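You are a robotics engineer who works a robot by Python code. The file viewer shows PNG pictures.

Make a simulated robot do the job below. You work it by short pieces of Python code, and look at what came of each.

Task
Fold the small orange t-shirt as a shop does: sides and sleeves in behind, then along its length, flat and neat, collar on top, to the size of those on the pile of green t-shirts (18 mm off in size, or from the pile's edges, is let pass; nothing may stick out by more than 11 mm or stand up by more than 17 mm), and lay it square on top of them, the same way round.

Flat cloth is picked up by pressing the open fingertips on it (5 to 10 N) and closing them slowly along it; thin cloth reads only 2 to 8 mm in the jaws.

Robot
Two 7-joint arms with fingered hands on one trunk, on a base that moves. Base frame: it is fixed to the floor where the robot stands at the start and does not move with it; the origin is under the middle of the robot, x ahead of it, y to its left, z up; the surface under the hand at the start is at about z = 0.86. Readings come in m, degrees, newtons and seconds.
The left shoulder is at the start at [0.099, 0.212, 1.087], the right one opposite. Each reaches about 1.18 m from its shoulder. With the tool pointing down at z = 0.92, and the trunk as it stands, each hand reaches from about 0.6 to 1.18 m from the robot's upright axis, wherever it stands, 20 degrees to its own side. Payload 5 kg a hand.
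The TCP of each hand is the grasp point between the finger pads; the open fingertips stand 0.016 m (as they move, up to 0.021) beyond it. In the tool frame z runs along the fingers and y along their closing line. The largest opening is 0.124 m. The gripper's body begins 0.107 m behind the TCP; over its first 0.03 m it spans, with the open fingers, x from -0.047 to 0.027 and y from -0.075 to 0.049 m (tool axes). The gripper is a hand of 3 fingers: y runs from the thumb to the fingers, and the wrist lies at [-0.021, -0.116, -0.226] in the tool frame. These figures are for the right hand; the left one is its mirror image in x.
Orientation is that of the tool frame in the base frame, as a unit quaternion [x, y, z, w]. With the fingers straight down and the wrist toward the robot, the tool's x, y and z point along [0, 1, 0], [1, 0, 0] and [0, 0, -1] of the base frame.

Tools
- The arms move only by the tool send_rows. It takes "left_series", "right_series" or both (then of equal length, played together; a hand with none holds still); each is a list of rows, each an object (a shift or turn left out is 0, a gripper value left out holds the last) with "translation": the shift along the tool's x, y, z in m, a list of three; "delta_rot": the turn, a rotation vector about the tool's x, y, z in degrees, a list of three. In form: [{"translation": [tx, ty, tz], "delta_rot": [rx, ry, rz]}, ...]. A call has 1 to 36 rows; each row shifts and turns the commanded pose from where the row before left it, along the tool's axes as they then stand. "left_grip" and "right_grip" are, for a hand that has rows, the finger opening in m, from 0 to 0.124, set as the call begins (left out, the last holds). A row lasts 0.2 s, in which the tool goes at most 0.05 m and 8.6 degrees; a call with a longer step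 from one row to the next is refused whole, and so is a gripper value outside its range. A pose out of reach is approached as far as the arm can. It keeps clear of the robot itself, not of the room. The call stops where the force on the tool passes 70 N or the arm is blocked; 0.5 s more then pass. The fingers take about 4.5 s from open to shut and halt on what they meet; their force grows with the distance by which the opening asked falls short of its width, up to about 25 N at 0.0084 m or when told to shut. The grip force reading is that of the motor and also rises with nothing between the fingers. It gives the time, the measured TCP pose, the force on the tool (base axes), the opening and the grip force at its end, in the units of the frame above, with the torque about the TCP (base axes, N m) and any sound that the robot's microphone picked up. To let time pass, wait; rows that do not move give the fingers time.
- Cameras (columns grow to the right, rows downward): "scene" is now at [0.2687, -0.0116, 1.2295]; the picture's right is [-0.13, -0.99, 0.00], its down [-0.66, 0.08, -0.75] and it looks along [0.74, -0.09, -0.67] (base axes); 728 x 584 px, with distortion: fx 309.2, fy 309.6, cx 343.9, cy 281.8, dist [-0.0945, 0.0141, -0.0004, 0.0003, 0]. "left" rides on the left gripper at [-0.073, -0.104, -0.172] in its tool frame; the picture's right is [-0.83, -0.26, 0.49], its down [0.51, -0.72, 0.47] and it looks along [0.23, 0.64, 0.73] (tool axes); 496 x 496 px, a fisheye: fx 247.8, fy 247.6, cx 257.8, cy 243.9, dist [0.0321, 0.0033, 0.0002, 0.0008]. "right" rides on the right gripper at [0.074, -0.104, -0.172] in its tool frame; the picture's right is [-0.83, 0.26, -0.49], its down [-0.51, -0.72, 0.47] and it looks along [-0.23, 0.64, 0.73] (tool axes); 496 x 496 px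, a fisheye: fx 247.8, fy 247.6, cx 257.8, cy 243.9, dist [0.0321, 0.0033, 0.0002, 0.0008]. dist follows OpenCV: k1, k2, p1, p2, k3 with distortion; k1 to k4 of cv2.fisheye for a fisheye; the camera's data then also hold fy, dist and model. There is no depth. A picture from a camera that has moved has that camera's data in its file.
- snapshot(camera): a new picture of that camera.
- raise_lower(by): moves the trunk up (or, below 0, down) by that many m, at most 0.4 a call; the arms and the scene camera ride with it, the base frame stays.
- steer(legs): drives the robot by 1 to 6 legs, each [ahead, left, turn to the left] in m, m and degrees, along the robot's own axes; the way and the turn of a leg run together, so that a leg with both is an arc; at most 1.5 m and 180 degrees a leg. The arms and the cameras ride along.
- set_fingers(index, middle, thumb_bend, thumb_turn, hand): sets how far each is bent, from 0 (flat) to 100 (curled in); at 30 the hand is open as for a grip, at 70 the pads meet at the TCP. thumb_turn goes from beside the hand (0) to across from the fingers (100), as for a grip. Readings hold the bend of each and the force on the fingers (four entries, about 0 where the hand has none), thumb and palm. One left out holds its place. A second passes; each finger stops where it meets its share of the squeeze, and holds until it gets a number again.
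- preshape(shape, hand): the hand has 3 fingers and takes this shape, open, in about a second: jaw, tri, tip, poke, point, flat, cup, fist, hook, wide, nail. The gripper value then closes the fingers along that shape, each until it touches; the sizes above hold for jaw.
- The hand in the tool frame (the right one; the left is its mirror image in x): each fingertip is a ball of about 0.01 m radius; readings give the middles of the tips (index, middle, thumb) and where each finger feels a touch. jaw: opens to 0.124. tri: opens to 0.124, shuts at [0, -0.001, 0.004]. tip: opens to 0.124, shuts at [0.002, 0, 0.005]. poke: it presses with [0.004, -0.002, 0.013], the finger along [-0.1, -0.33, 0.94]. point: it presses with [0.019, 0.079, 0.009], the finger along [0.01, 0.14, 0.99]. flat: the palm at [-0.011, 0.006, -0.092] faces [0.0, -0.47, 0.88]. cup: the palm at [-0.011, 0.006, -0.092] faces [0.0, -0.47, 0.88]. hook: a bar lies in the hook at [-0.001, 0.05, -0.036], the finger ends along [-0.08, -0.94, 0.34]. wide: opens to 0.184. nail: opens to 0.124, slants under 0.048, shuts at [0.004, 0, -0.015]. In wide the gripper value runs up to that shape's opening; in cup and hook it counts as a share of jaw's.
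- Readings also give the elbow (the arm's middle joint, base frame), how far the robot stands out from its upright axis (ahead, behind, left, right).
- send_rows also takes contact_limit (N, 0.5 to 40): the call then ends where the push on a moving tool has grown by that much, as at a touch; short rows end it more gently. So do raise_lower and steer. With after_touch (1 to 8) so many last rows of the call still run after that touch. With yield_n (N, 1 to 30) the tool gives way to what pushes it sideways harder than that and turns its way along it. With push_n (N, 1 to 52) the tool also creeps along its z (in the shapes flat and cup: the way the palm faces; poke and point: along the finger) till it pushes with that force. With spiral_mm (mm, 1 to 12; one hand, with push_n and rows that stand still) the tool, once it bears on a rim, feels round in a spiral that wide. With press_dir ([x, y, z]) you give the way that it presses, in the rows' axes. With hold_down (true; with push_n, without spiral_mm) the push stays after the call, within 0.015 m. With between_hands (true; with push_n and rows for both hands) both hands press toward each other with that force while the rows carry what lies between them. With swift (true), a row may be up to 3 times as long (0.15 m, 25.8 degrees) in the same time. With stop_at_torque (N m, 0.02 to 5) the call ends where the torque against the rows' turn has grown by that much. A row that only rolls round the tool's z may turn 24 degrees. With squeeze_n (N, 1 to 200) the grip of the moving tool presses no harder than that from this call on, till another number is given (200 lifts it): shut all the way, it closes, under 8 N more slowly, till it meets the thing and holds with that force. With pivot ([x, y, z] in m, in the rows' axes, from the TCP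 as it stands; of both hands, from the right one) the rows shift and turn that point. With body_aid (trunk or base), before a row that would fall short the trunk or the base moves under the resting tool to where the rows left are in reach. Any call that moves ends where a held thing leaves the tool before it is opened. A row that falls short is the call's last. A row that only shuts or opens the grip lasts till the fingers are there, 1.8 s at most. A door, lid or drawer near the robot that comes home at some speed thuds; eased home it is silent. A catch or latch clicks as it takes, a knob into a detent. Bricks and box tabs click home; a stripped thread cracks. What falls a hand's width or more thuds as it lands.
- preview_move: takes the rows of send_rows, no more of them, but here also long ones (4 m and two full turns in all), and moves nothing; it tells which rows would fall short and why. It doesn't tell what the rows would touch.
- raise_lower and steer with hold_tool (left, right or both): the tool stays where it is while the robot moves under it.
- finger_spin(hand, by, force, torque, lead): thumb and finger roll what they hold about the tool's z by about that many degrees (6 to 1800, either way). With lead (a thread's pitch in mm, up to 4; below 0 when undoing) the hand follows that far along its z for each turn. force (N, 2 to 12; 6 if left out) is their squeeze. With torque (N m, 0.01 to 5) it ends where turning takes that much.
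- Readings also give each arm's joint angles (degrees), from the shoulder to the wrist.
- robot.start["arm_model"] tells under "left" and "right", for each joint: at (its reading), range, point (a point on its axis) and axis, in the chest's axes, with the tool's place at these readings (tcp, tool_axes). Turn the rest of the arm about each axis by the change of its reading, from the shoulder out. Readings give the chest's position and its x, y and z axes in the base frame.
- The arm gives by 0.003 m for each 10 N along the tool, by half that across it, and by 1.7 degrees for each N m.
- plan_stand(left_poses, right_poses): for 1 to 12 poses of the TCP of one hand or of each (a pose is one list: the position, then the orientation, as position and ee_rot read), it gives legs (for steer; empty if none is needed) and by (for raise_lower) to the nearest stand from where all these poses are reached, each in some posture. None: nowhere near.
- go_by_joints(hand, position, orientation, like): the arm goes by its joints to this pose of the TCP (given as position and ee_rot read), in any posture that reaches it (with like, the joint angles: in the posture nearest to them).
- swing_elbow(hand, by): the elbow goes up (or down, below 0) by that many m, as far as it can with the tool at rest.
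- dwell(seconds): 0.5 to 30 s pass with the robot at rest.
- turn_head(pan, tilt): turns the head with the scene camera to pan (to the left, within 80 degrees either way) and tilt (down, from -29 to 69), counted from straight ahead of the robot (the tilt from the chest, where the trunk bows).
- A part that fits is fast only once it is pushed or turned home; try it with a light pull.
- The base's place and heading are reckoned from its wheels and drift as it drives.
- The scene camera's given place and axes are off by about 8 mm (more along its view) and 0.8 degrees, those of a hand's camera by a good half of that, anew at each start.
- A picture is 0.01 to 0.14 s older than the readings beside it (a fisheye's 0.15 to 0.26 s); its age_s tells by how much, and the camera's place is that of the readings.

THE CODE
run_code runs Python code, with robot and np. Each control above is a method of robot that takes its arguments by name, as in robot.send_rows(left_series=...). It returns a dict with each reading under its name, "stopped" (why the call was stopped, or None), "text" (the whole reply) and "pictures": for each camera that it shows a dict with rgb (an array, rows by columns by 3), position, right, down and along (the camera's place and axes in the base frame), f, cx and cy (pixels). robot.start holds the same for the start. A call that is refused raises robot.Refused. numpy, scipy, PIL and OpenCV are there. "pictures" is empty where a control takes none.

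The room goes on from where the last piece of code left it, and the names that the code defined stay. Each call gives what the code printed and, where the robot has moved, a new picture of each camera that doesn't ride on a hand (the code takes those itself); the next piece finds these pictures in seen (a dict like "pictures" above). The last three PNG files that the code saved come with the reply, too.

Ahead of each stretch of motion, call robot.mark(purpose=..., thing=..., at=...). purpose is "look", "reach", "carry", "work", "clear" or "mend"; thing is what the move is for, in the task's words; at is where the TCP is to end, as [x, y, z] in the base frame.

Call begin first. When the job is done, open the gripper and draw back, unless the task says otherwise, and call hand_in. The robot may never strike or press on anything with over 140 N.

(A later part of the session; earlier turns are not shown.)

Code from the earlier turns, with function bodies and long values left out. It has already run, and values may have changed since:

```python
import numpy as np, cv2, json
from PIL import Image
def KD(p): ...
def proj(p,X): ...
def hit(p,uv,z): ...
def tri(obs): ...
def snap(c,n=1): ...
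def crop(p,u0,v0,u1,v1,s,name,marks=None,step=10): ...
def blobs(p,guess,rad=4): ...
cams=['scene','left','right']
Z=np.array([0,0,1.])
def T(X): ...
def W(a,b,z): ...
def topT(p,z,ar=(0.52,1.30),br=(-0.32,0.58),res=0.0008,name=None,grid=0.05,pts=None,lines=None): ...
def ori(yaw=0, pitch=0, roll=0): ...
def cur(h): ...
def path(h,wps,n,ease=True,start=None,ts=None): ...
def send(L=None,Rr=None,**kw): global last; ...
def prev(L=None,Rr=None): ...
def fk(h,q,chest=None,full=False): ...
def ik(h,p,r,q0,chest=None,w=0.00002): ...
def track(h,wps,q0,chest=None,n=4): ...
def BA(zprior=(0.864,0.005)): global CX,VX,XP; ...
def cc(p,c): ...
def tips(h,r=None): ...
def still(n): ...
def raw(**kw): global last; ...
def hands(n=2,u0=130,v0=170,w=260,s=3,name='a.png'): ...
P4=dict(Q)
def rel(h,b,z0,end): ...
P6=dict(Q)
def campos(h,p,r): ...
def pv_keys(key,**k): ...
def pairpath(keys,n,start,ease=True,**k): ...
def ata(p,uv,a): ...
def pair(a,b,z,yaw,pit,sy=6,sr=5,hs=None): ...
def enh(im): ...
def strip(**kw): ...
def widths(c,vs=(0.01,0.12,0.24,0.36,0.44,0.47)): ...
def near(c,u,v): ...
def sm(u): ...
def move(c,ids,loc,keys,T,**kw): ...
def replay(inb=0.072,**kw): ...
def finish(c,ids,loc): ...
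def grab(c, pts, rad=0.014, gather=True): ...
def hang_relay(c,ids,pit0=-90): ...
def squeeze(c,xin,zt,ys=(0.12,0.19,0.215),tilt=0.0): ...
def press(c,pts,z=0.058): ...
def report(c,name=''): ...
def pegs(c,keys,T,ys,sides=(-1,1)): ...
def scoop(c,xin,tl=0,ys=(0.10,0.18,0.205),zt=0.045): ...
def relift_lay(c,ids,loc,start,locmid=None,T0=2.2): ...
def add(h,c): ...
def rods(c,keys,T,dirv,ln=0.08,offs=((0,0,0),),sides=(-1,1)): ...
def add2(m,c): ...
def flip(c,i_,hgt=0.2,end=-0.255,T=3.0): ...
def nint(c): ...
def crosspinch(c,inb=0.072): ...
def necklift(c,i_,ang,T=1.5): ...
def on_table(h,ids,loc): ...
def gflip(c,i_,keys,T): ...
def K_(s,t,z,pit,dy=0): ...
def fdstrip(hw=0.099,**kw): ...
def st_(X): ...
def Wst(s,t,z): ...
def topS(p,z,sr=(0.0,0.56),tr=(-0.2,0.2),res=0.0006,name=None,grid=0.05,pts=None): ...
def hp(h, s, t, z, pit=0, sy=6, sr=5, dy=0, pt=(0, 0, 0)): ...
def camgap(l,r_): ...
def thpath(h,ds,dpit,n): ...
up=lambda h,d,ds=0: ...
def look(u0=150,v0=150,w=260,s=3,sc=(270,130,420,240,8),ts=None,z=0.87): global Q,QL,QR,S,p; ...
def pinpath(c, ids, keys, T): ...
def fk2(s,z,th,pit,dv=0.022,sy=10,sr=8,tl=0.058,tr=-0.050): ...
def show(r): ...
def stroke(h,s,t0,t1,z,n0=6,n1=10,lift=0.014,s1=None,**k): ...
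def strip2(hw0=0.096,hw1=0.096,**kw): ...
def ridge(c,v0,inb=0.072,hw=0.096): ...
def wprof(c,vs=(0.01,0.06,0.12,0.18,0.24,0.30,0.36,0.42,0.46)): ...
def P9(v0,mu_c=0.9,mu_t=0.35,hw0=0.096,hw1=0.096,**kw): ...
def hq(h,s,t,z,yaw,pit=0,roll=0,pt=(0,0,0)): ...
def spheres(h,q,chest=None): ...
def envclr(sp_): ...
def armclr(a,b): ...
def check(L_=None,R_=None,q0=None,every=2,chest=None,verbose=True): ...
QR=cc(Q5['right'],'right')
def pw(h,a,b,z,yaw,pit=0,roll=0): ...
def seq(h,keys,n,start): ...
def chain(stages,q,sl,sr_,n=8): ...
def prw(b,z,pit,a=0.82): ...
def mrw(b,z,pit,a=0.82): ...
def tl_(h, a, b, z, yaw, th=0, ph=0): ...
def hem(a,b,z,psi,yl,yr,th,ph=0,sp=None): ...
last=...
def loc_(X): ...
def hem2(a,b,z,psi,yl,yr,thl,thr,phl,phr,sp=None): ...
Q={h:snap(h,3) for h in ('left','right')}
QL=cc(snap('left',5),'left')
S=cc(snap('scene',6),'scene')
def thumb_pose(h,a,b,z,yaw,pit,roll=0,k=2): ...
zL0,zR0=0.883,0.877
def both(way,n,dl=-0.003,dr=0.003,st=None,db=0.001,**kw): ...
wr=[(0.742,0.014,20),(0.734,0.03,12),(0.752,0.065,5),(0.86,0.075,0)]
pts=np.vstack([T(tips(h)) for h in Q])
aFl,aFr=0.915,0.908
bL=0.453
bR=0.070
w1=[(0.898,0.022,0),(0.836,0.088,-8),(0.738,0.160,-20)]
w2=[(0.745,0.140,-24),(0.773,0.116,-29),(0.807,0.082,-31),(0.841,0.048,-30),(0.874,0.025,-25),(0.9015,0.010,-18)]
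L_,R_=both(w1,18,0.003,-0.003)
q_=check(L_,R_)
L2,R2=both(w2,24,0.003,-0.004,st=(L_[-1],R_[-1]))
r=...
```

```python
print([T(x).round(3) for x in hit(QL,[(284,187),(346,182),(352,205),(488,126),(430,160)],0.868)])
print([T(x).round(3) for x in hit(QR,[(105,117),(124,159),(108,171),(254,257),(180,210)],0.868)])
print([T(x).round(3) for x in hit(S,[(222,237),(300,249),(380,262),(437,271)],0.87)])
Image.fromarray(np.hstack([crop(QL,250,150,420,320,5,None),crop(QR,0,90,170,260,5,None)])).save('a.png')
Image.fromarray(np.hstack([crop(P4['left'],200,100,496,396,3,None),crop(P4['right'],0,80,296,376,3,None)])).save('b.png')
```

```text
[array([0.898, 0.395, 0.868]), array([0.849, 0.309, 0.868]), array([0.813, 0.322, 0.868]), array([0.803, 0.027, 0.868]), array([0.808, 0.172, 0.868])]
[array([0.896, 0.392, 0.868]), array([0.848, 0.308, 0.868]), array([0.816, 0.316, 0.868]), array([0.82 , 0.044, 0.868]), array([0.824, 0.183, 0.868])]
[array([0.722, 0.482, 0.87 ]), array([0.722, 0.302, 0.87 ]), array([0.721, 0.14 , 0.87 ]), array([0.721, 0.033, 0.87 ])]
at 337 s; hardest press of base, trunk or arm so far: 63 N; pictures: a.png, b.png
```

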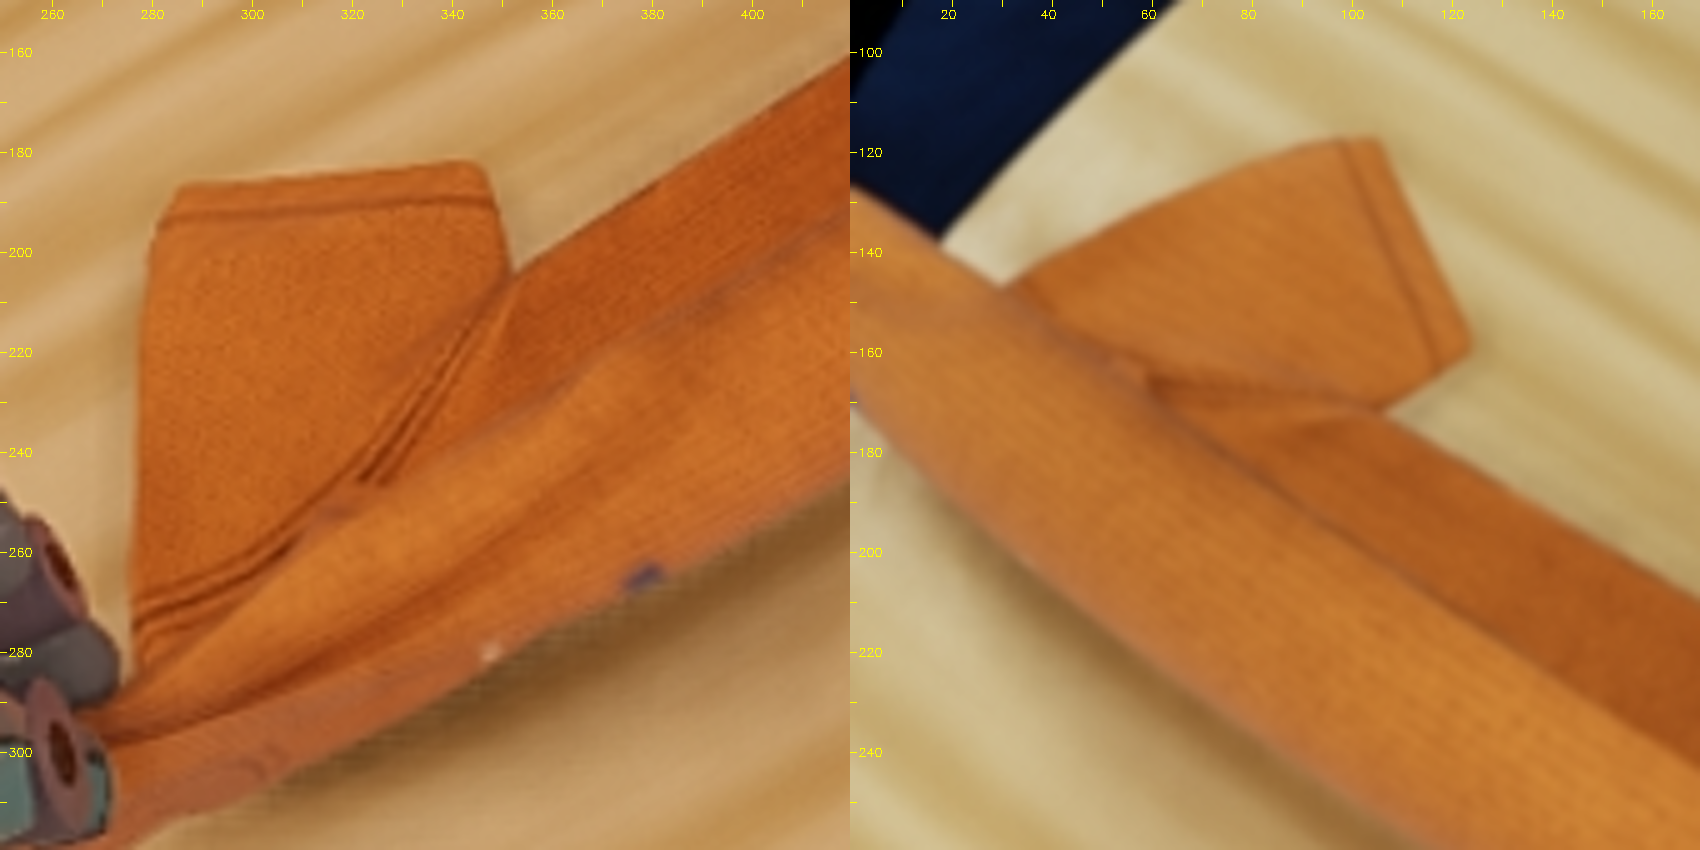

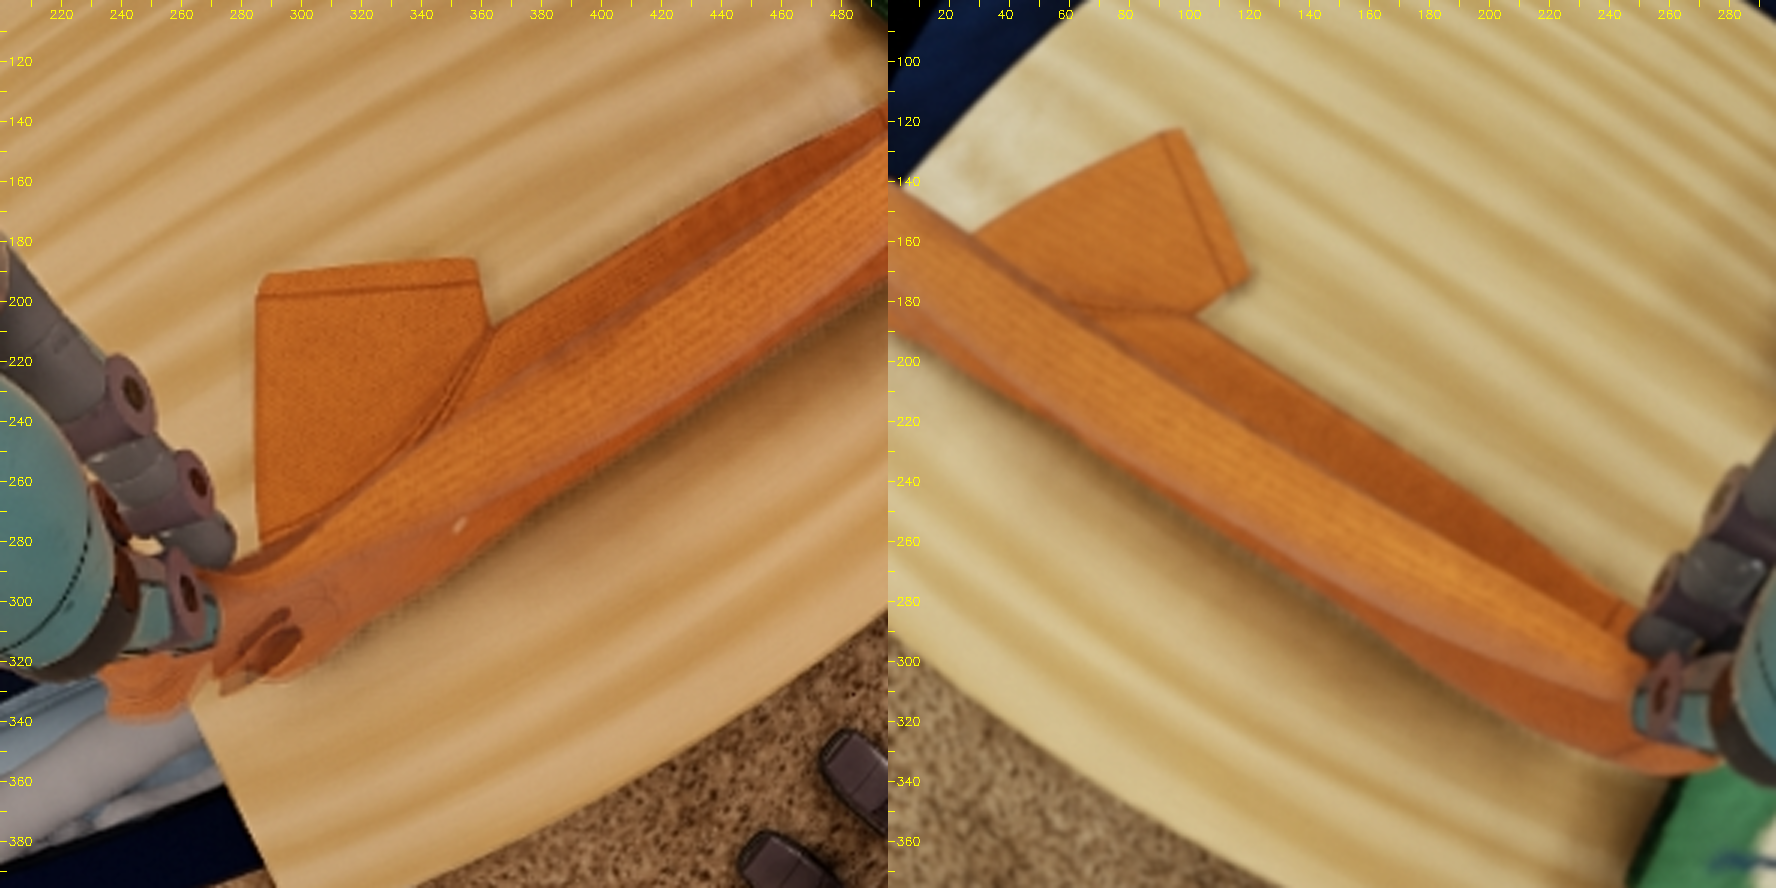

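```python
L2,R2=both(w2,24,0.003,-0.004); check(L2,R2)
robot.mark(purpose='work',thing='orange t-shirt: fold the far side and sleeve under',at=[float(x) for x in L2[-1][0]])
r=send(L2,R2)
look(100,100,396,2,sc=(200,150,480,310,5))
Image.fromarray(np.hstack([enh(topT(q,0.875,(0.68,1.0),(-0.0,0.53),0.0006)) for q in (QL,QR)])).save('b.png')
```

```text
check {'arm': (0.193, 'cam-cam', 6), 'left': (0.087, 'thumb-table', 23), 'right': (0.056, 'hand-box', 23)} ikerr 0.0 q [127.0, 13.0, -83.0, 40.0, 83.0, -77.0, 5.0] [130.0, 47.0, -89.0, 87.0, 75.0, -85.0, 63.0]
t 342.1 stopped None
left T [0.9049 0.4549 0.8927] z [-0.31  0.01 -0.95] y [ 0.95 -0.   -0.31] F [ 0.5  0.2 -0.7] gap 0.0 gf 25.2 ff [0.1, 0.0, 0.0, 0.0, 0.1, 0.0]
right T [0.8966 0.069  0.8871] z [-0.31 -0.   -0.95] y [ 0.95  0.   -0.31] F [ 0.2  0.4 -0.5] gap 0.0 gf 24.8 ff [0.0, 0.0, 0.0, 0.1, 0.0, 0.0]
  elbows [0.424 0.478 1.101] [ 0.622 -0.324  1.082] j [127.0, 13.0, -82.0, 40.0, 83.0, -77.0, 5.0] [125.0, 47.0, -82.0, 87.0, 72.0, -88.0, 61.0]
at 342 s; hardest press of base, trunk or arm so far: 63 N; pictures: scene, a.png, s.png, b.png
```

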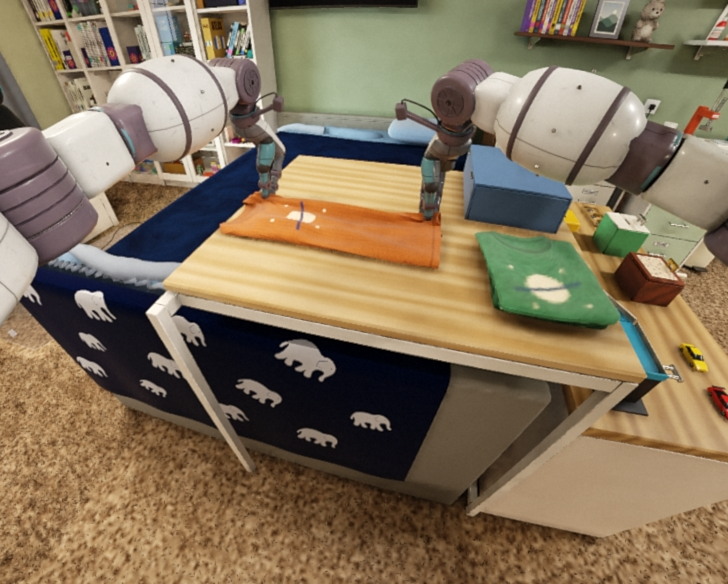

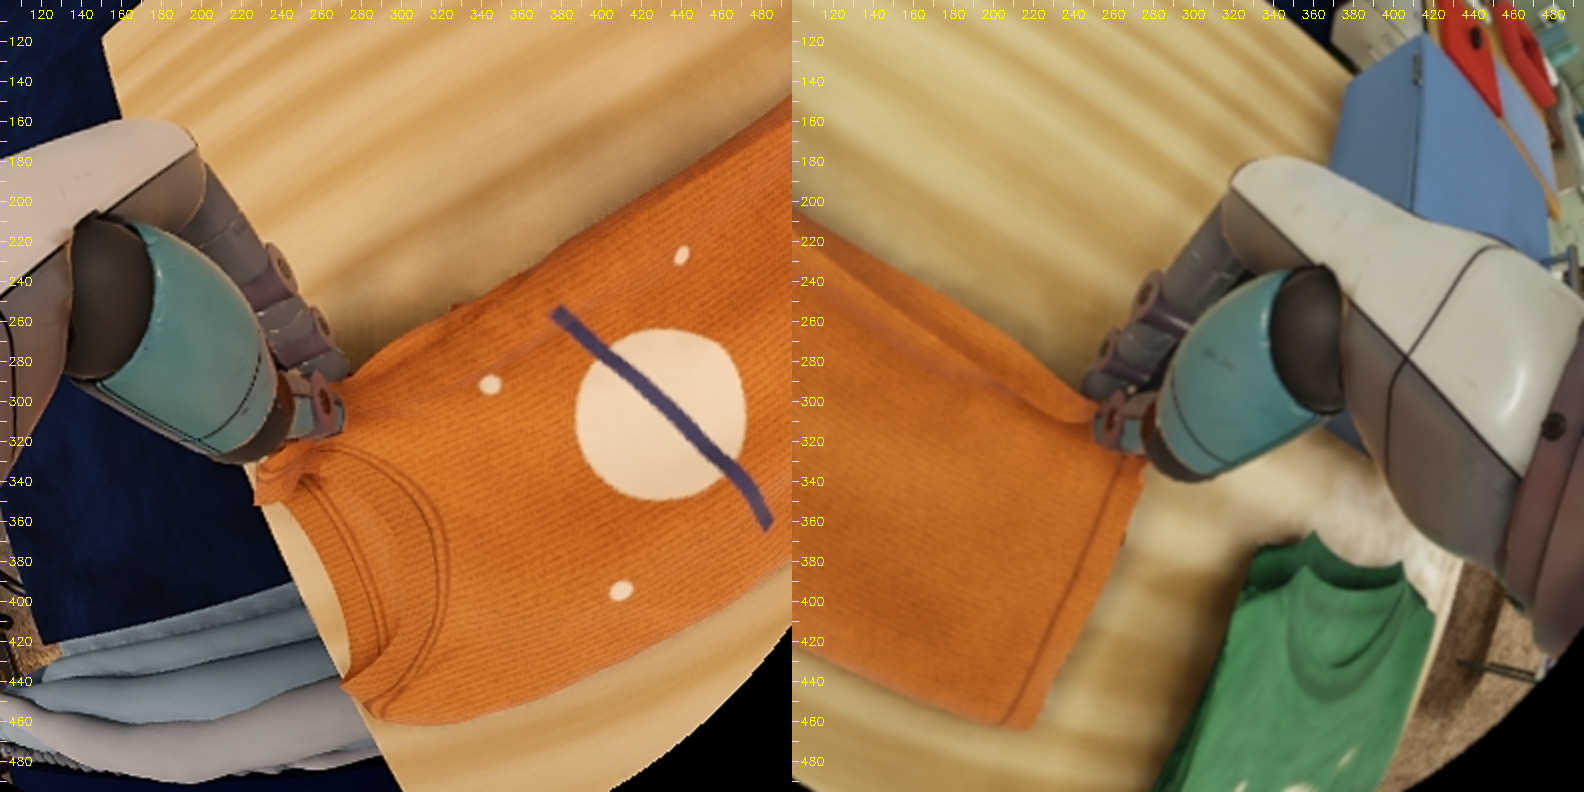

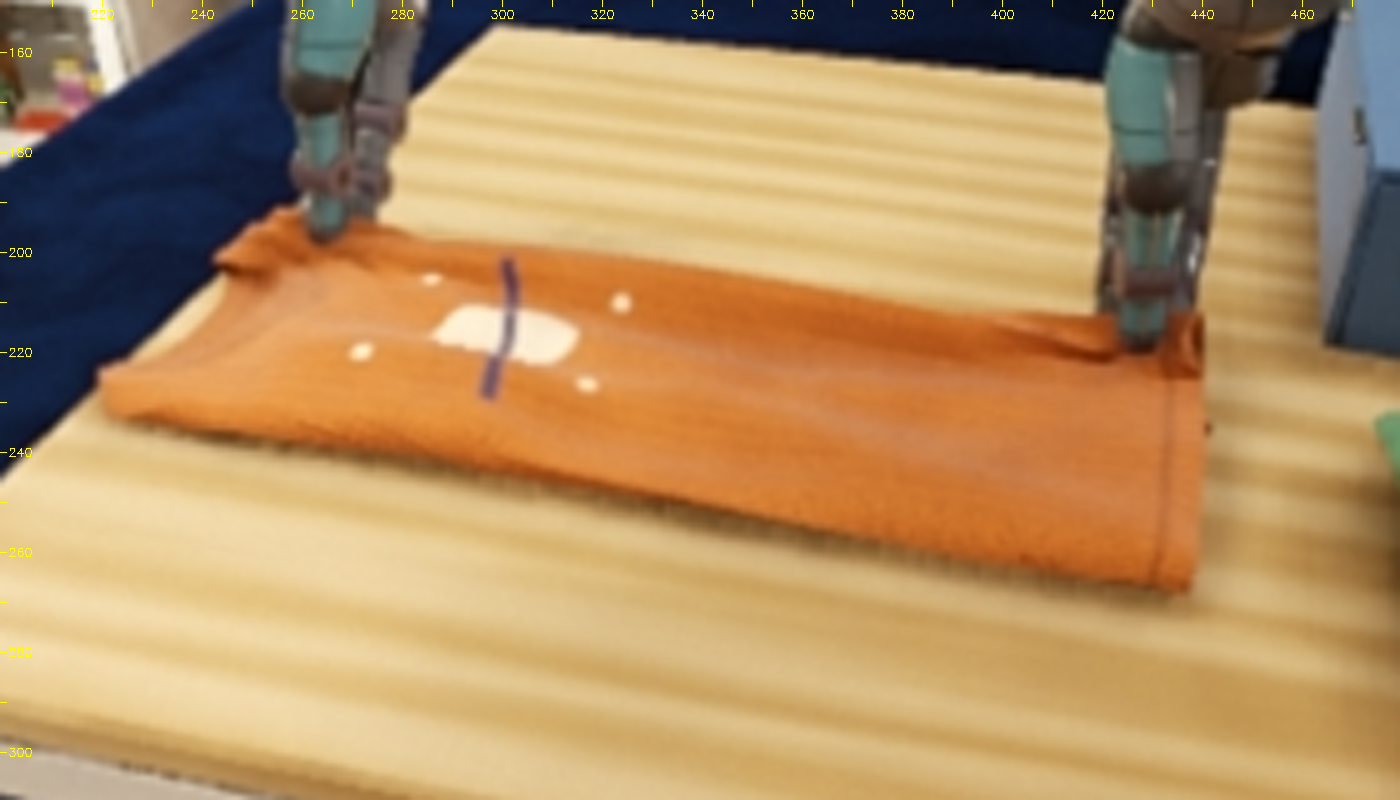

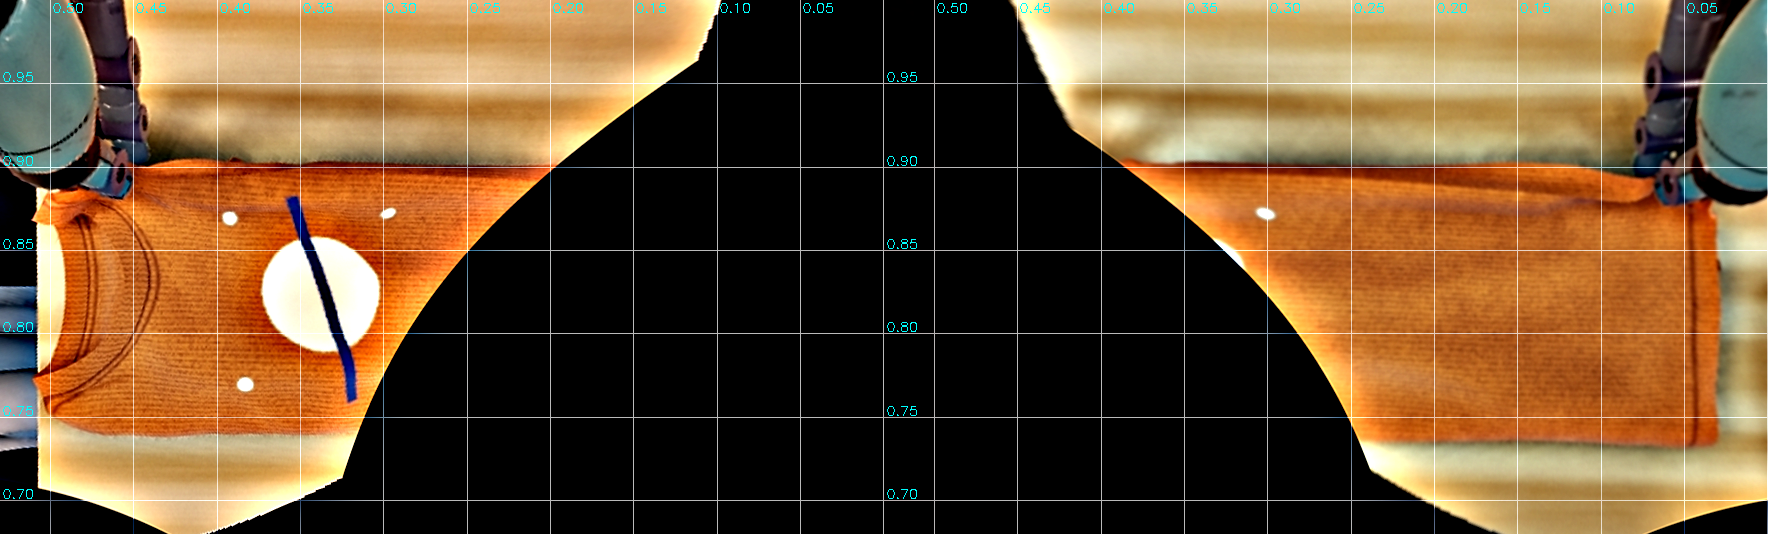

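```python
def mir(b,dz,th,aL=0.750,aR=0.882,zl=0.885,zr=0.883,dbl=0,dbr=0):
    return tl_('left',aL,b+dbl,zl+dz,-90,th,0),tl_('right',aR,b+dbr,zr+dz,90,th,0)
def mirp(way,n,st=None,ts=None,ease=True,**kw):
    ks_=[mir(*w,**kw) for w in way]
    return path('left',[k[0] for k in ks_],n,start=st and st[0],ts=ts,ease=ease),path('right',[k[1] for k in ks_],n,start=st and st[1],ts=ts,ease=ease)
wr=[(0.9055,0.013,-15),(0.9115,0.03,-10),(0.903,0.065,-4)]
La,Ra=both(wr,9,0.003,-0.004,ts=[0.4,0.72,1.0],ease=False); La=[cur('left')]*2+La; Ra=[cur('right')]*2+Ra
g=mir(0.139,0.055,0)
Lb=path('left',[tl_('left',0.82,0.33,0.985,-40),g[0]],17,start=La[-1]); Rb=path('right',[tl_('right',0.885,0.10,0.975,45),g[1]],17,start=Ra[-1])
q_=check(La+Lb,Ra+Rb); r=prev(La+Lb,Ra+Rb)
st_0=g
for nm,way in [('pinch',[(0.139,0,0),(0.159,0,0)]),('a up',[(0.17,0.025,0),(0.215,0.075,8),(0.28,0.135,22)]),('a down',[(0.267,0.10,30),(0.227,0.06,30),(0.188,0.032,26),(0.152,0.013,22)]),('to b',[(0.14,0.06,5),(0.27,0.05,0),(0.27,0,0),(0.29,0,0)]),('b',[(0.26,0.10,5),(0.17,0.15,20),(0.08,0.09,28),(0.025,0.02,20)])]:
    L_,R_=mirp(way,10,st=st_0); print(nm,end=' '); q_=check(L_,R_,q0=q_); st_0=(L_[-1],R_[-1])
print(robot.start['arm_model']['left']['range'],robot.start['arm_model']['right']['range'])
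```

```text
check {'arm': (0.049, 'hand-hand', 24), 'left': (0.087, 'thumb-table', 2), 'right': (0.056, 'hand-box', 0)} ikerr 0.0 q [120.0, 14.0, -70.0, 77.0, 108.0, -83.0, -49.0] [119.0, 44.0, -69.0, 79.0, 103.0, -74.0, -36.0]
every row is in reach
left fingertips at the last pose, as now bent (base frame): [[0.738, -0.156, 0.935], [0.761, -0.163, 0.937], [0.752, -0.144, 0.937]]
right fingertips at the last pose, as now bent (base frame): [[0.862, -0.199, 0.929], [0.886, -0.206, 0.93], [0.867, -0.216, 0.931]]
pinch check {'arm': (0.053, 'hand-cam', 8), 'left': (0.069, 'thumb-table', 9), 'right': (0.053, 'elbow-pile', 9)} ikerr 0.0 q [116.0, 16.0, -71.0, 78.0, 106.0, -81.0, -53.0] [116.0, 43.0, -71.0, 78.0, 101.0, -70.0, -36.0]
a up check {'arm': (0.053, 'hand-cam', 0), 'left': (0.085, 'thumb-table', 0), 'right': (0.053, 'elbow-pile', 9)} ikerr 0.0 q [132.0, 17.0, -75.0, 72.0, 103.0, -99.0, -53.0] [117.0, 36.0, -61.0, 74.0, 109.0, -60.0, -37.0]
a down check {'arm': (0.055, 'hand-cam', 9), 'left': (0.09, 'hand-table', 9), 'right': (-0.001, 'elbow-pile', 4)} ikerr 0.0 q [125.0, 10.0, -80.0, 77.0, 97.0, -89.0, -44.0] [103.0, 48.0, -57.0, 82.0, 113.0, -58.0, -48.0]
to b check {'arm': (0.053, 'hand-cam', 9), 'left': (0.069, 'thumb-table', 9), 'right': (0.043, 'elbow-pile', 0)} ikerr 0.0 q [115.0, 24.0, -68.0, 74.0, 108.0, -87.0, -62.0] [117.0, 29.0, -71.0, 68.0, 97.0, -69.0, -33.0]
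b check {'arm': (0.053, 'hand-cam', 0), 'left': (0.062, 'hand-pile', 9), 'right': (0.03, 'thumb-pile', 9)} ikerr 0.0 q [125.0, -1.0, -80.0, 73.0, 96.0, -86.0, -38.0] [100.0, 58.0, -52.0, 84.0, 118.0, -65.0, -53.0]
[[-66.0, 170.0], [-23.0, 147.0], [-147.0, 147.0], [2.0, 144.0], [-164.0, 164.0], [-115.0, 115.0], [-172.0, 172.0]] [[-66.0, 170.0], [-23.0, 147.0], [-147.0, 147.0], [2.0, 144.0], [-164.0, 164.0], [-115.0, 115.0], [-172.0, 172.0]]
at 342 s; hardest press of base, trunk or arm so far: 63 N; pictures: scene
```

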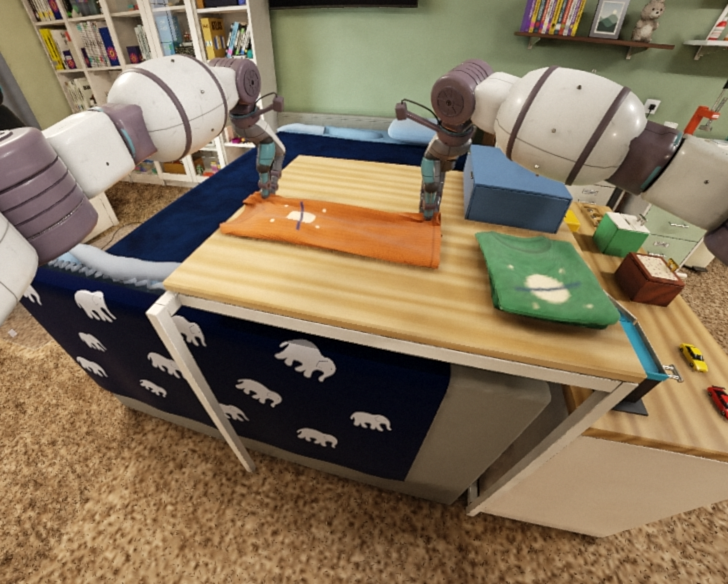

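```python
robot.mark(purpose='clear',thing='orange t-shirt: far fold',at=[float(x) for x in La[-1][0]])
r=send(La,Ra,left_grip=0.046,right_grip=0.046)
look(100,100,396,2,sc=(200,150,480,310,5)); P9=dict(left=QL,right=QR,scene=S)
Image.fromarray(np.vstack([np.hstack([enh(topT(q,0.876,(0.69,0.97),(-0.0,0.53),0.0006,grid=0.02)) for q in (QL,QR)]),np.hstack([enh(topT(S,z_,(0.69,0.97),(-0.0,0.53),0.0006,grid=0.02)) for z_ in (0.87,0.88)])])).save('b.png')
```

```text
t 345.8 stopped None
left T [0.9052 0.4539 0.9483] z [-0.07 -0.   -1.  ] y [ 1.   -0.   -0.07] F [ 0.6  0.4 -0.5] gap 0.0451 gf 0.1 ff [0.0, 0.1, 0.1, 0.0, 0.1, 0.0]
right T [0.8989 0.0686 0.9425] z [-0.06 -0.   -1.  ] y [ 1.   -0.   -0.06] F [ 0.3  0.6 -0.3] gap 0.0451 gf 0.0 ff [0.0, 0.0, 0.0, 0.1, 0.1, 0.0]
  elbows [0.374 0.546 1.105] [ 0.613 -0.347  1.102] j [128.0, 23.0, -80.0, 59.0, 78.0, -68.0, 15.0] [128.0, 50.0, -82.0, 97.0, 61.0, -87.0, 68.0]
at 346 s; hardest press of base, trunk or arm so far: 63 N; pictures: scene, a.png, s.png, b.png
```

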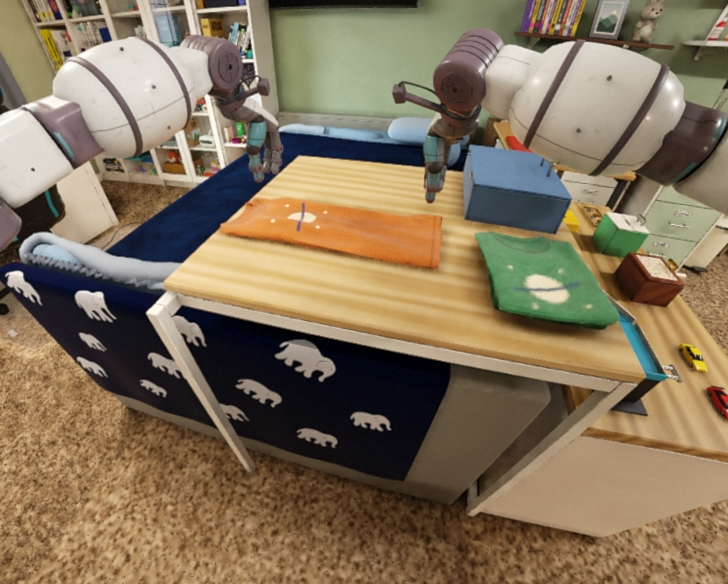

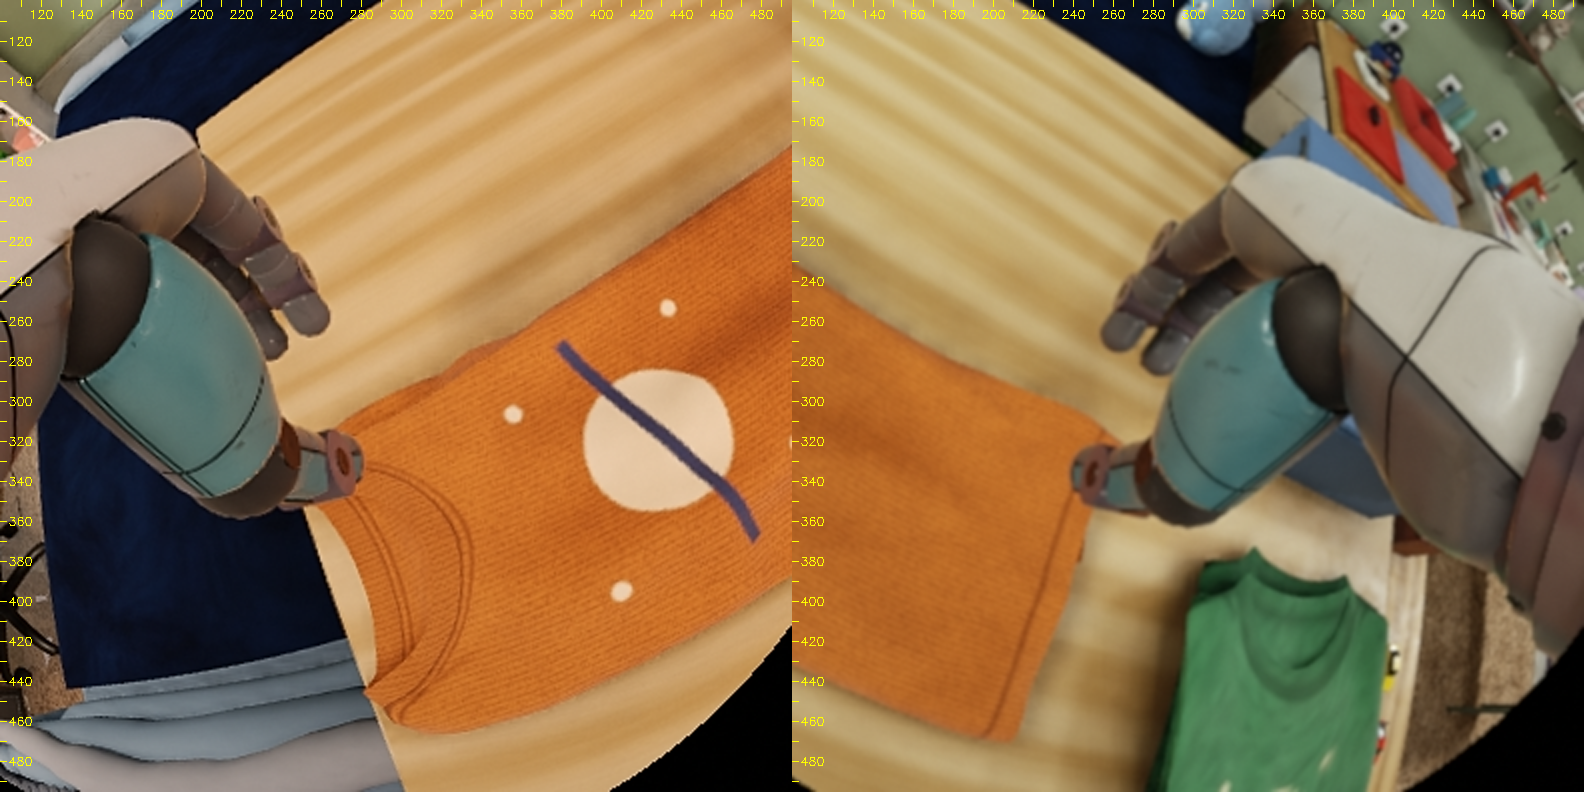

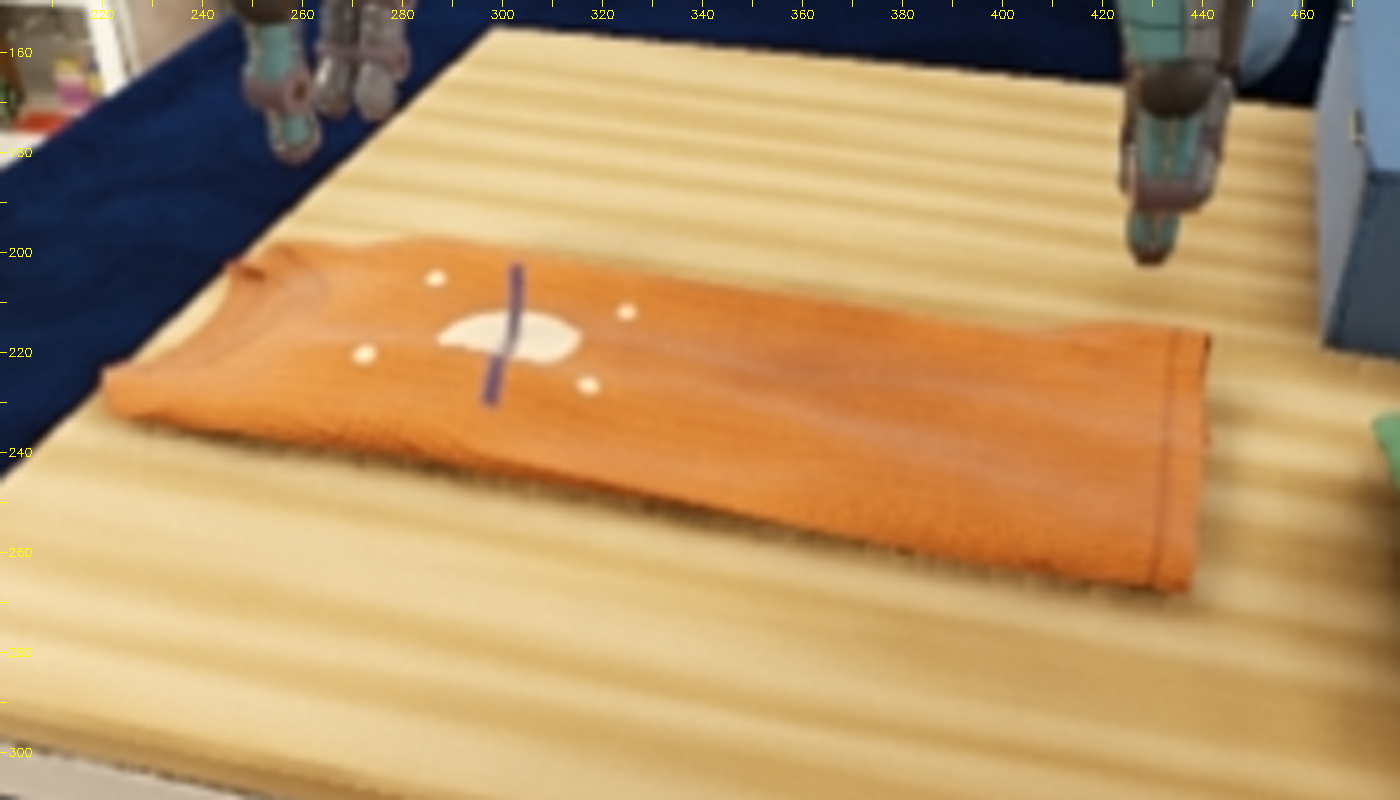

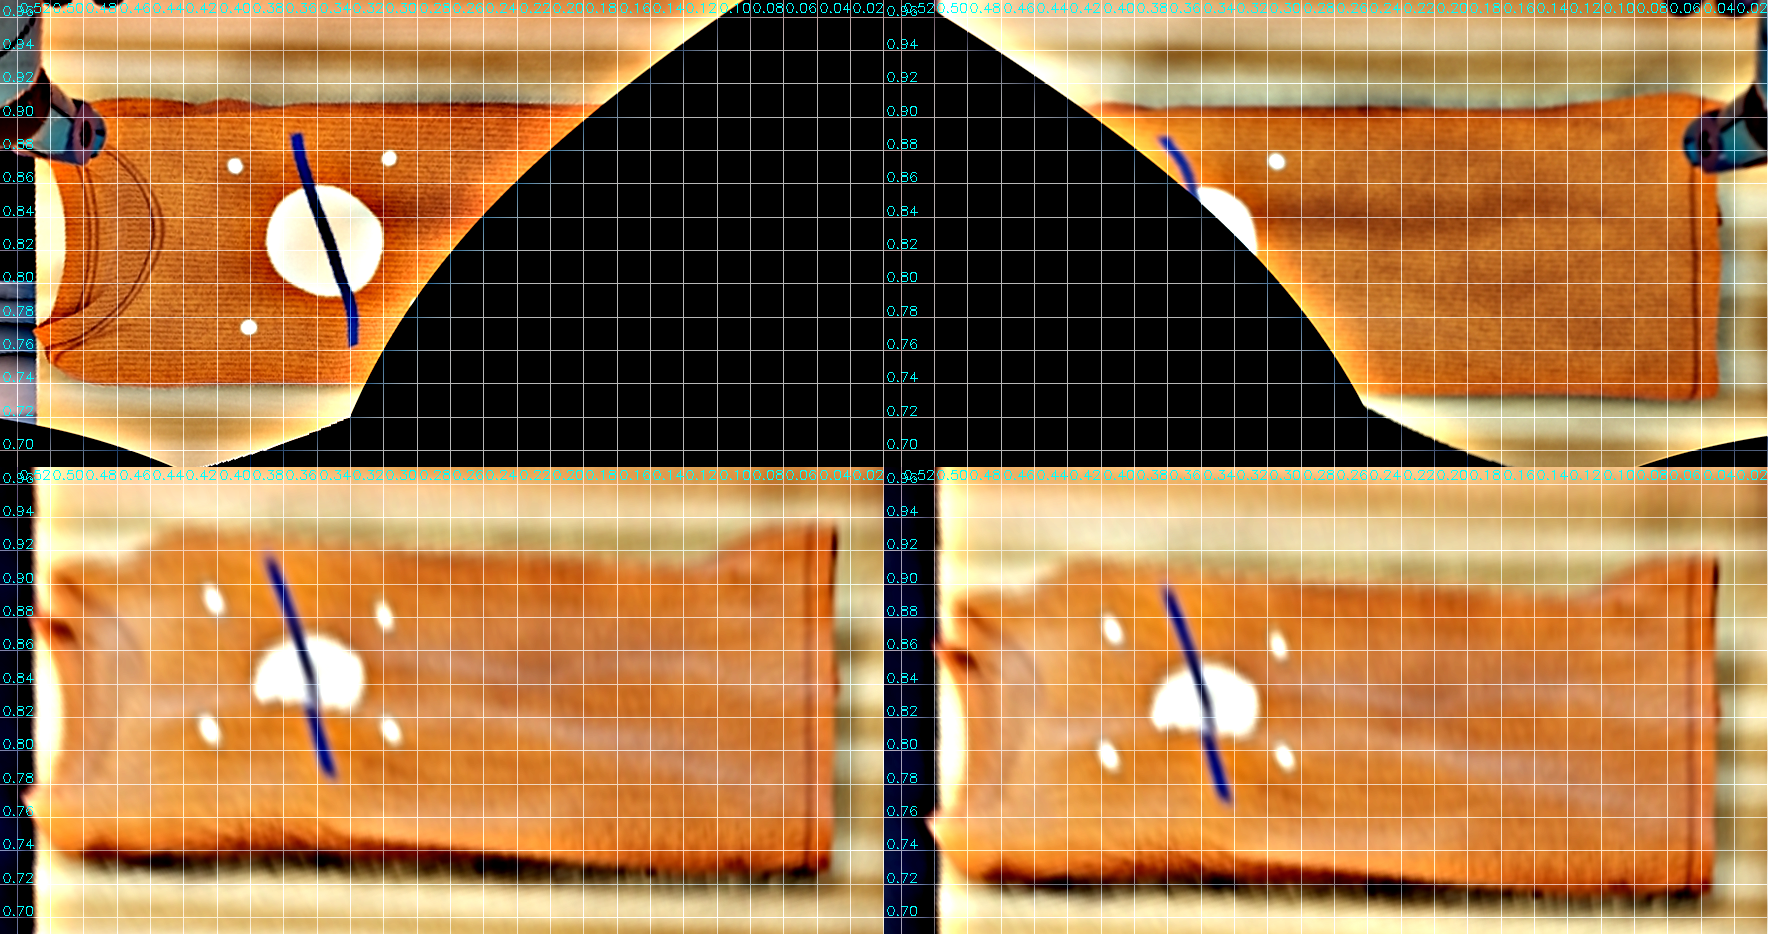

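```python
def dots(q,S_,uv,z0=0.88,rl=7):
    dl_=blobs(q,uv,rl); out=[]
    return dl_
dl_=blobs(QL,[(356,306),(433,253),(410,395)],9); ds_=blobs(S,[(287,205),(325,212),(272,220)],4)
for i in range(3):
    X,e=tri([(QL,dl_[i]),(S,ds_[i])]); print(T(X).round(4),e)
for uvl,uvs in [((380,271),(303,202)),((477,370),(297.5,230.5)),((282,444),(220.5,223.5))]:
    X,e=tri([(QL,uvl),(S,uvs)]); print('line/neck',T(X).round(4),e)
C6={c:cc(P6[c],c) for c in cams}
print('first attempt')
uvS=[(296,208),(335.5,212),(284.5,227.5),(330.5,231)]
ds_=blobs(C6['scene'],uvS,4); gl_=proj(C6['left'],hit(C6['scene'],ds_,0.878)); dl_=blobs(C6['left'],gl_,12)
for i in range(4):
    X,e=tri([(C6['left'],dl_[i]),(C6['scene'],ds_[i])]); print(T(X).round(4),e)
S=cc(snap('scene',8),'scene'); crop(S,210,185,340,260,12,'s.png')
```

```text
[0.8687 0.3901 0.8824] [array([-0.7,  1.1]), array([ 0.5, -0.1])]
[0.8752 0.2968 0.8735] [array([-0.4,  1. ]), array([ 0.4, -0.2])]
[0.7764 0.3823 0.8937] [array([-0.9,  1.2]), array([ 0.6, -0. ])]
line/neck [0.8856 0.3544 0.8872] [array([-0.6,  1.2]), array([ 0.5, -0.2])]
line/neck [0.7642 0.322  0.8845] [array([-0.2,  0.2]), array([ 0.1, -0. ])]
line/neck [0.7718 0.5147 0.869 ] [array([-1.5,  1.1]), array([0.8, 0.3])]
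first attempt
[0.8645 0.3652 0.8765] [array([-0.2,  0.2]), array([0.1, 0. ])]
[0.8763 0.2723 0.8723] [array([-0.2,  0.2]), array([ 0.1, -0. ])]
[0.7682 0.3528 0.8819] [array([-0.4,  0.3]), array([0.2, 0. ])]
[0.7872 0.2567 0.8771] [array([-0.3,  0.5]), array([ 0.3, -0.1])]
at 346 s; hardest press of base, trunk or arm so far: 63 N; pictures: s.png
```

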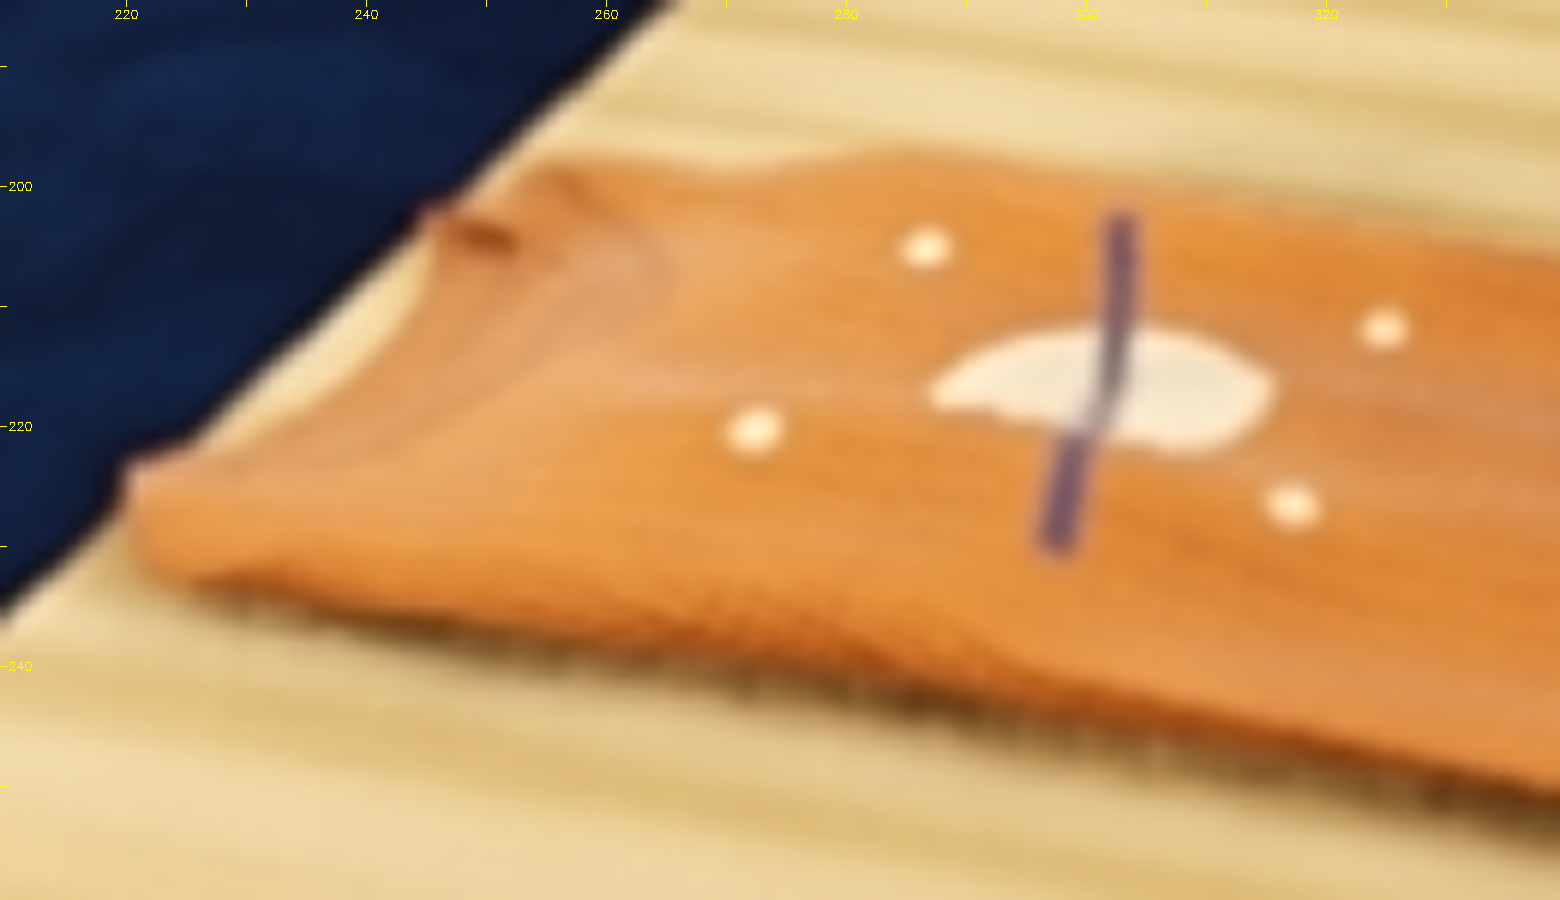

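```python
g=mir(0.139,0.05,0,aL=0.750,aR=0.881)
Lb=path('left',[tl_('left',0.82,0.33,0.985,-40),g[0]],19); Rb=path('right',[tl_('right',0.885,0.10,0.97,45),g[1]],19)
q_=check(Lb,Rb); r=prev(Lb,Rb)
if 'fall short' not in r['text']:
    robot.mark(purpose='reach',thing='orange t-shirt: side edges near the hem',at=[float(x) for x in g[0][0]-Z*0.05])
    r=send(Lb,Rb,left_grip=0.043,right_grip=0.043)
    look(60,60,436,2,sc=(200,100,480,310,5))
    pts=np.vstack([T(tips(h)) for h in Q]); print(pts.round(3))
    Image.fromarray(np.hstack([enh(topT(q,0.876,(0.69,0.95),(-0.0,0.36),0.0004,grid=0.02,pts=pts)) for q in (QL,QR)])).save('b.png')
```

```text
check {'arm': (0.049, 'hand-hand', 14), 'left': (0.119, 'thumb-table', 18), 'right': (0.079, 'elbow-pile', 18)} ikerr 0.0 q [119.0, 14.0, -69.0, 77.0, 107.0, -83.0, -50.0] [119.0, 44.0, -70.0, 79.0, 103.0, -73.0, -36.0]
every row is in reach
left fingertips at the last pose, as now bent (base frame): [[0.728, -0.183, 0.93], [0.749, -0.191, 0.93], [0.761, -0.124, 0.932]]
right fingertips at the last pose, as now bent (base frame): [[0.873, -0.17, 0.924], [0.896, -0.18, 0.924], [0.856, -0.235, 0.925]]
t 350.0 stopped None
left T [0.7509 0.1388 0.9357] z [ 0.  0. -1.] y [ 0. -1. -0.] F [0.5 0.5 0.3] gap 0.0422 gf 0.1 ff [0.0, 0.0, 0.1, 0.0, 0.0, 0.0]
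right T [0.8813 0.1399 0.929 ] z [-0.  0. -1.] y [0. 1. 0.] F [ 0.2  0.5 -0.5] gap 0.0438 gf 0.0 ff [0.0, 0.0, 0.1, 0.0, 0.0, 0.0]
  elbows [0.415 0.49  1.044] [ 0.626 -0.309  1.058] j [120.0, 14.0, -70.0, 77.0, 108.0, -82.0, -50.0] [120.0, 44.0, -71.0, 79.0, 104.0, -72.0, -36.0]
[[0.743 0.108 0.93 ]
 [0.767 0.107 0.93 ]
 [0.75  0.171 0.932]
 [0.872 0.171 0.924]
 [0.897 0.17  0.924]
 [0.881 0.108 0.924]]
at 350 s; hardest press of base, trunk or arm so far: 63 N; pictures: scene, a.png, s.png, b.png
```

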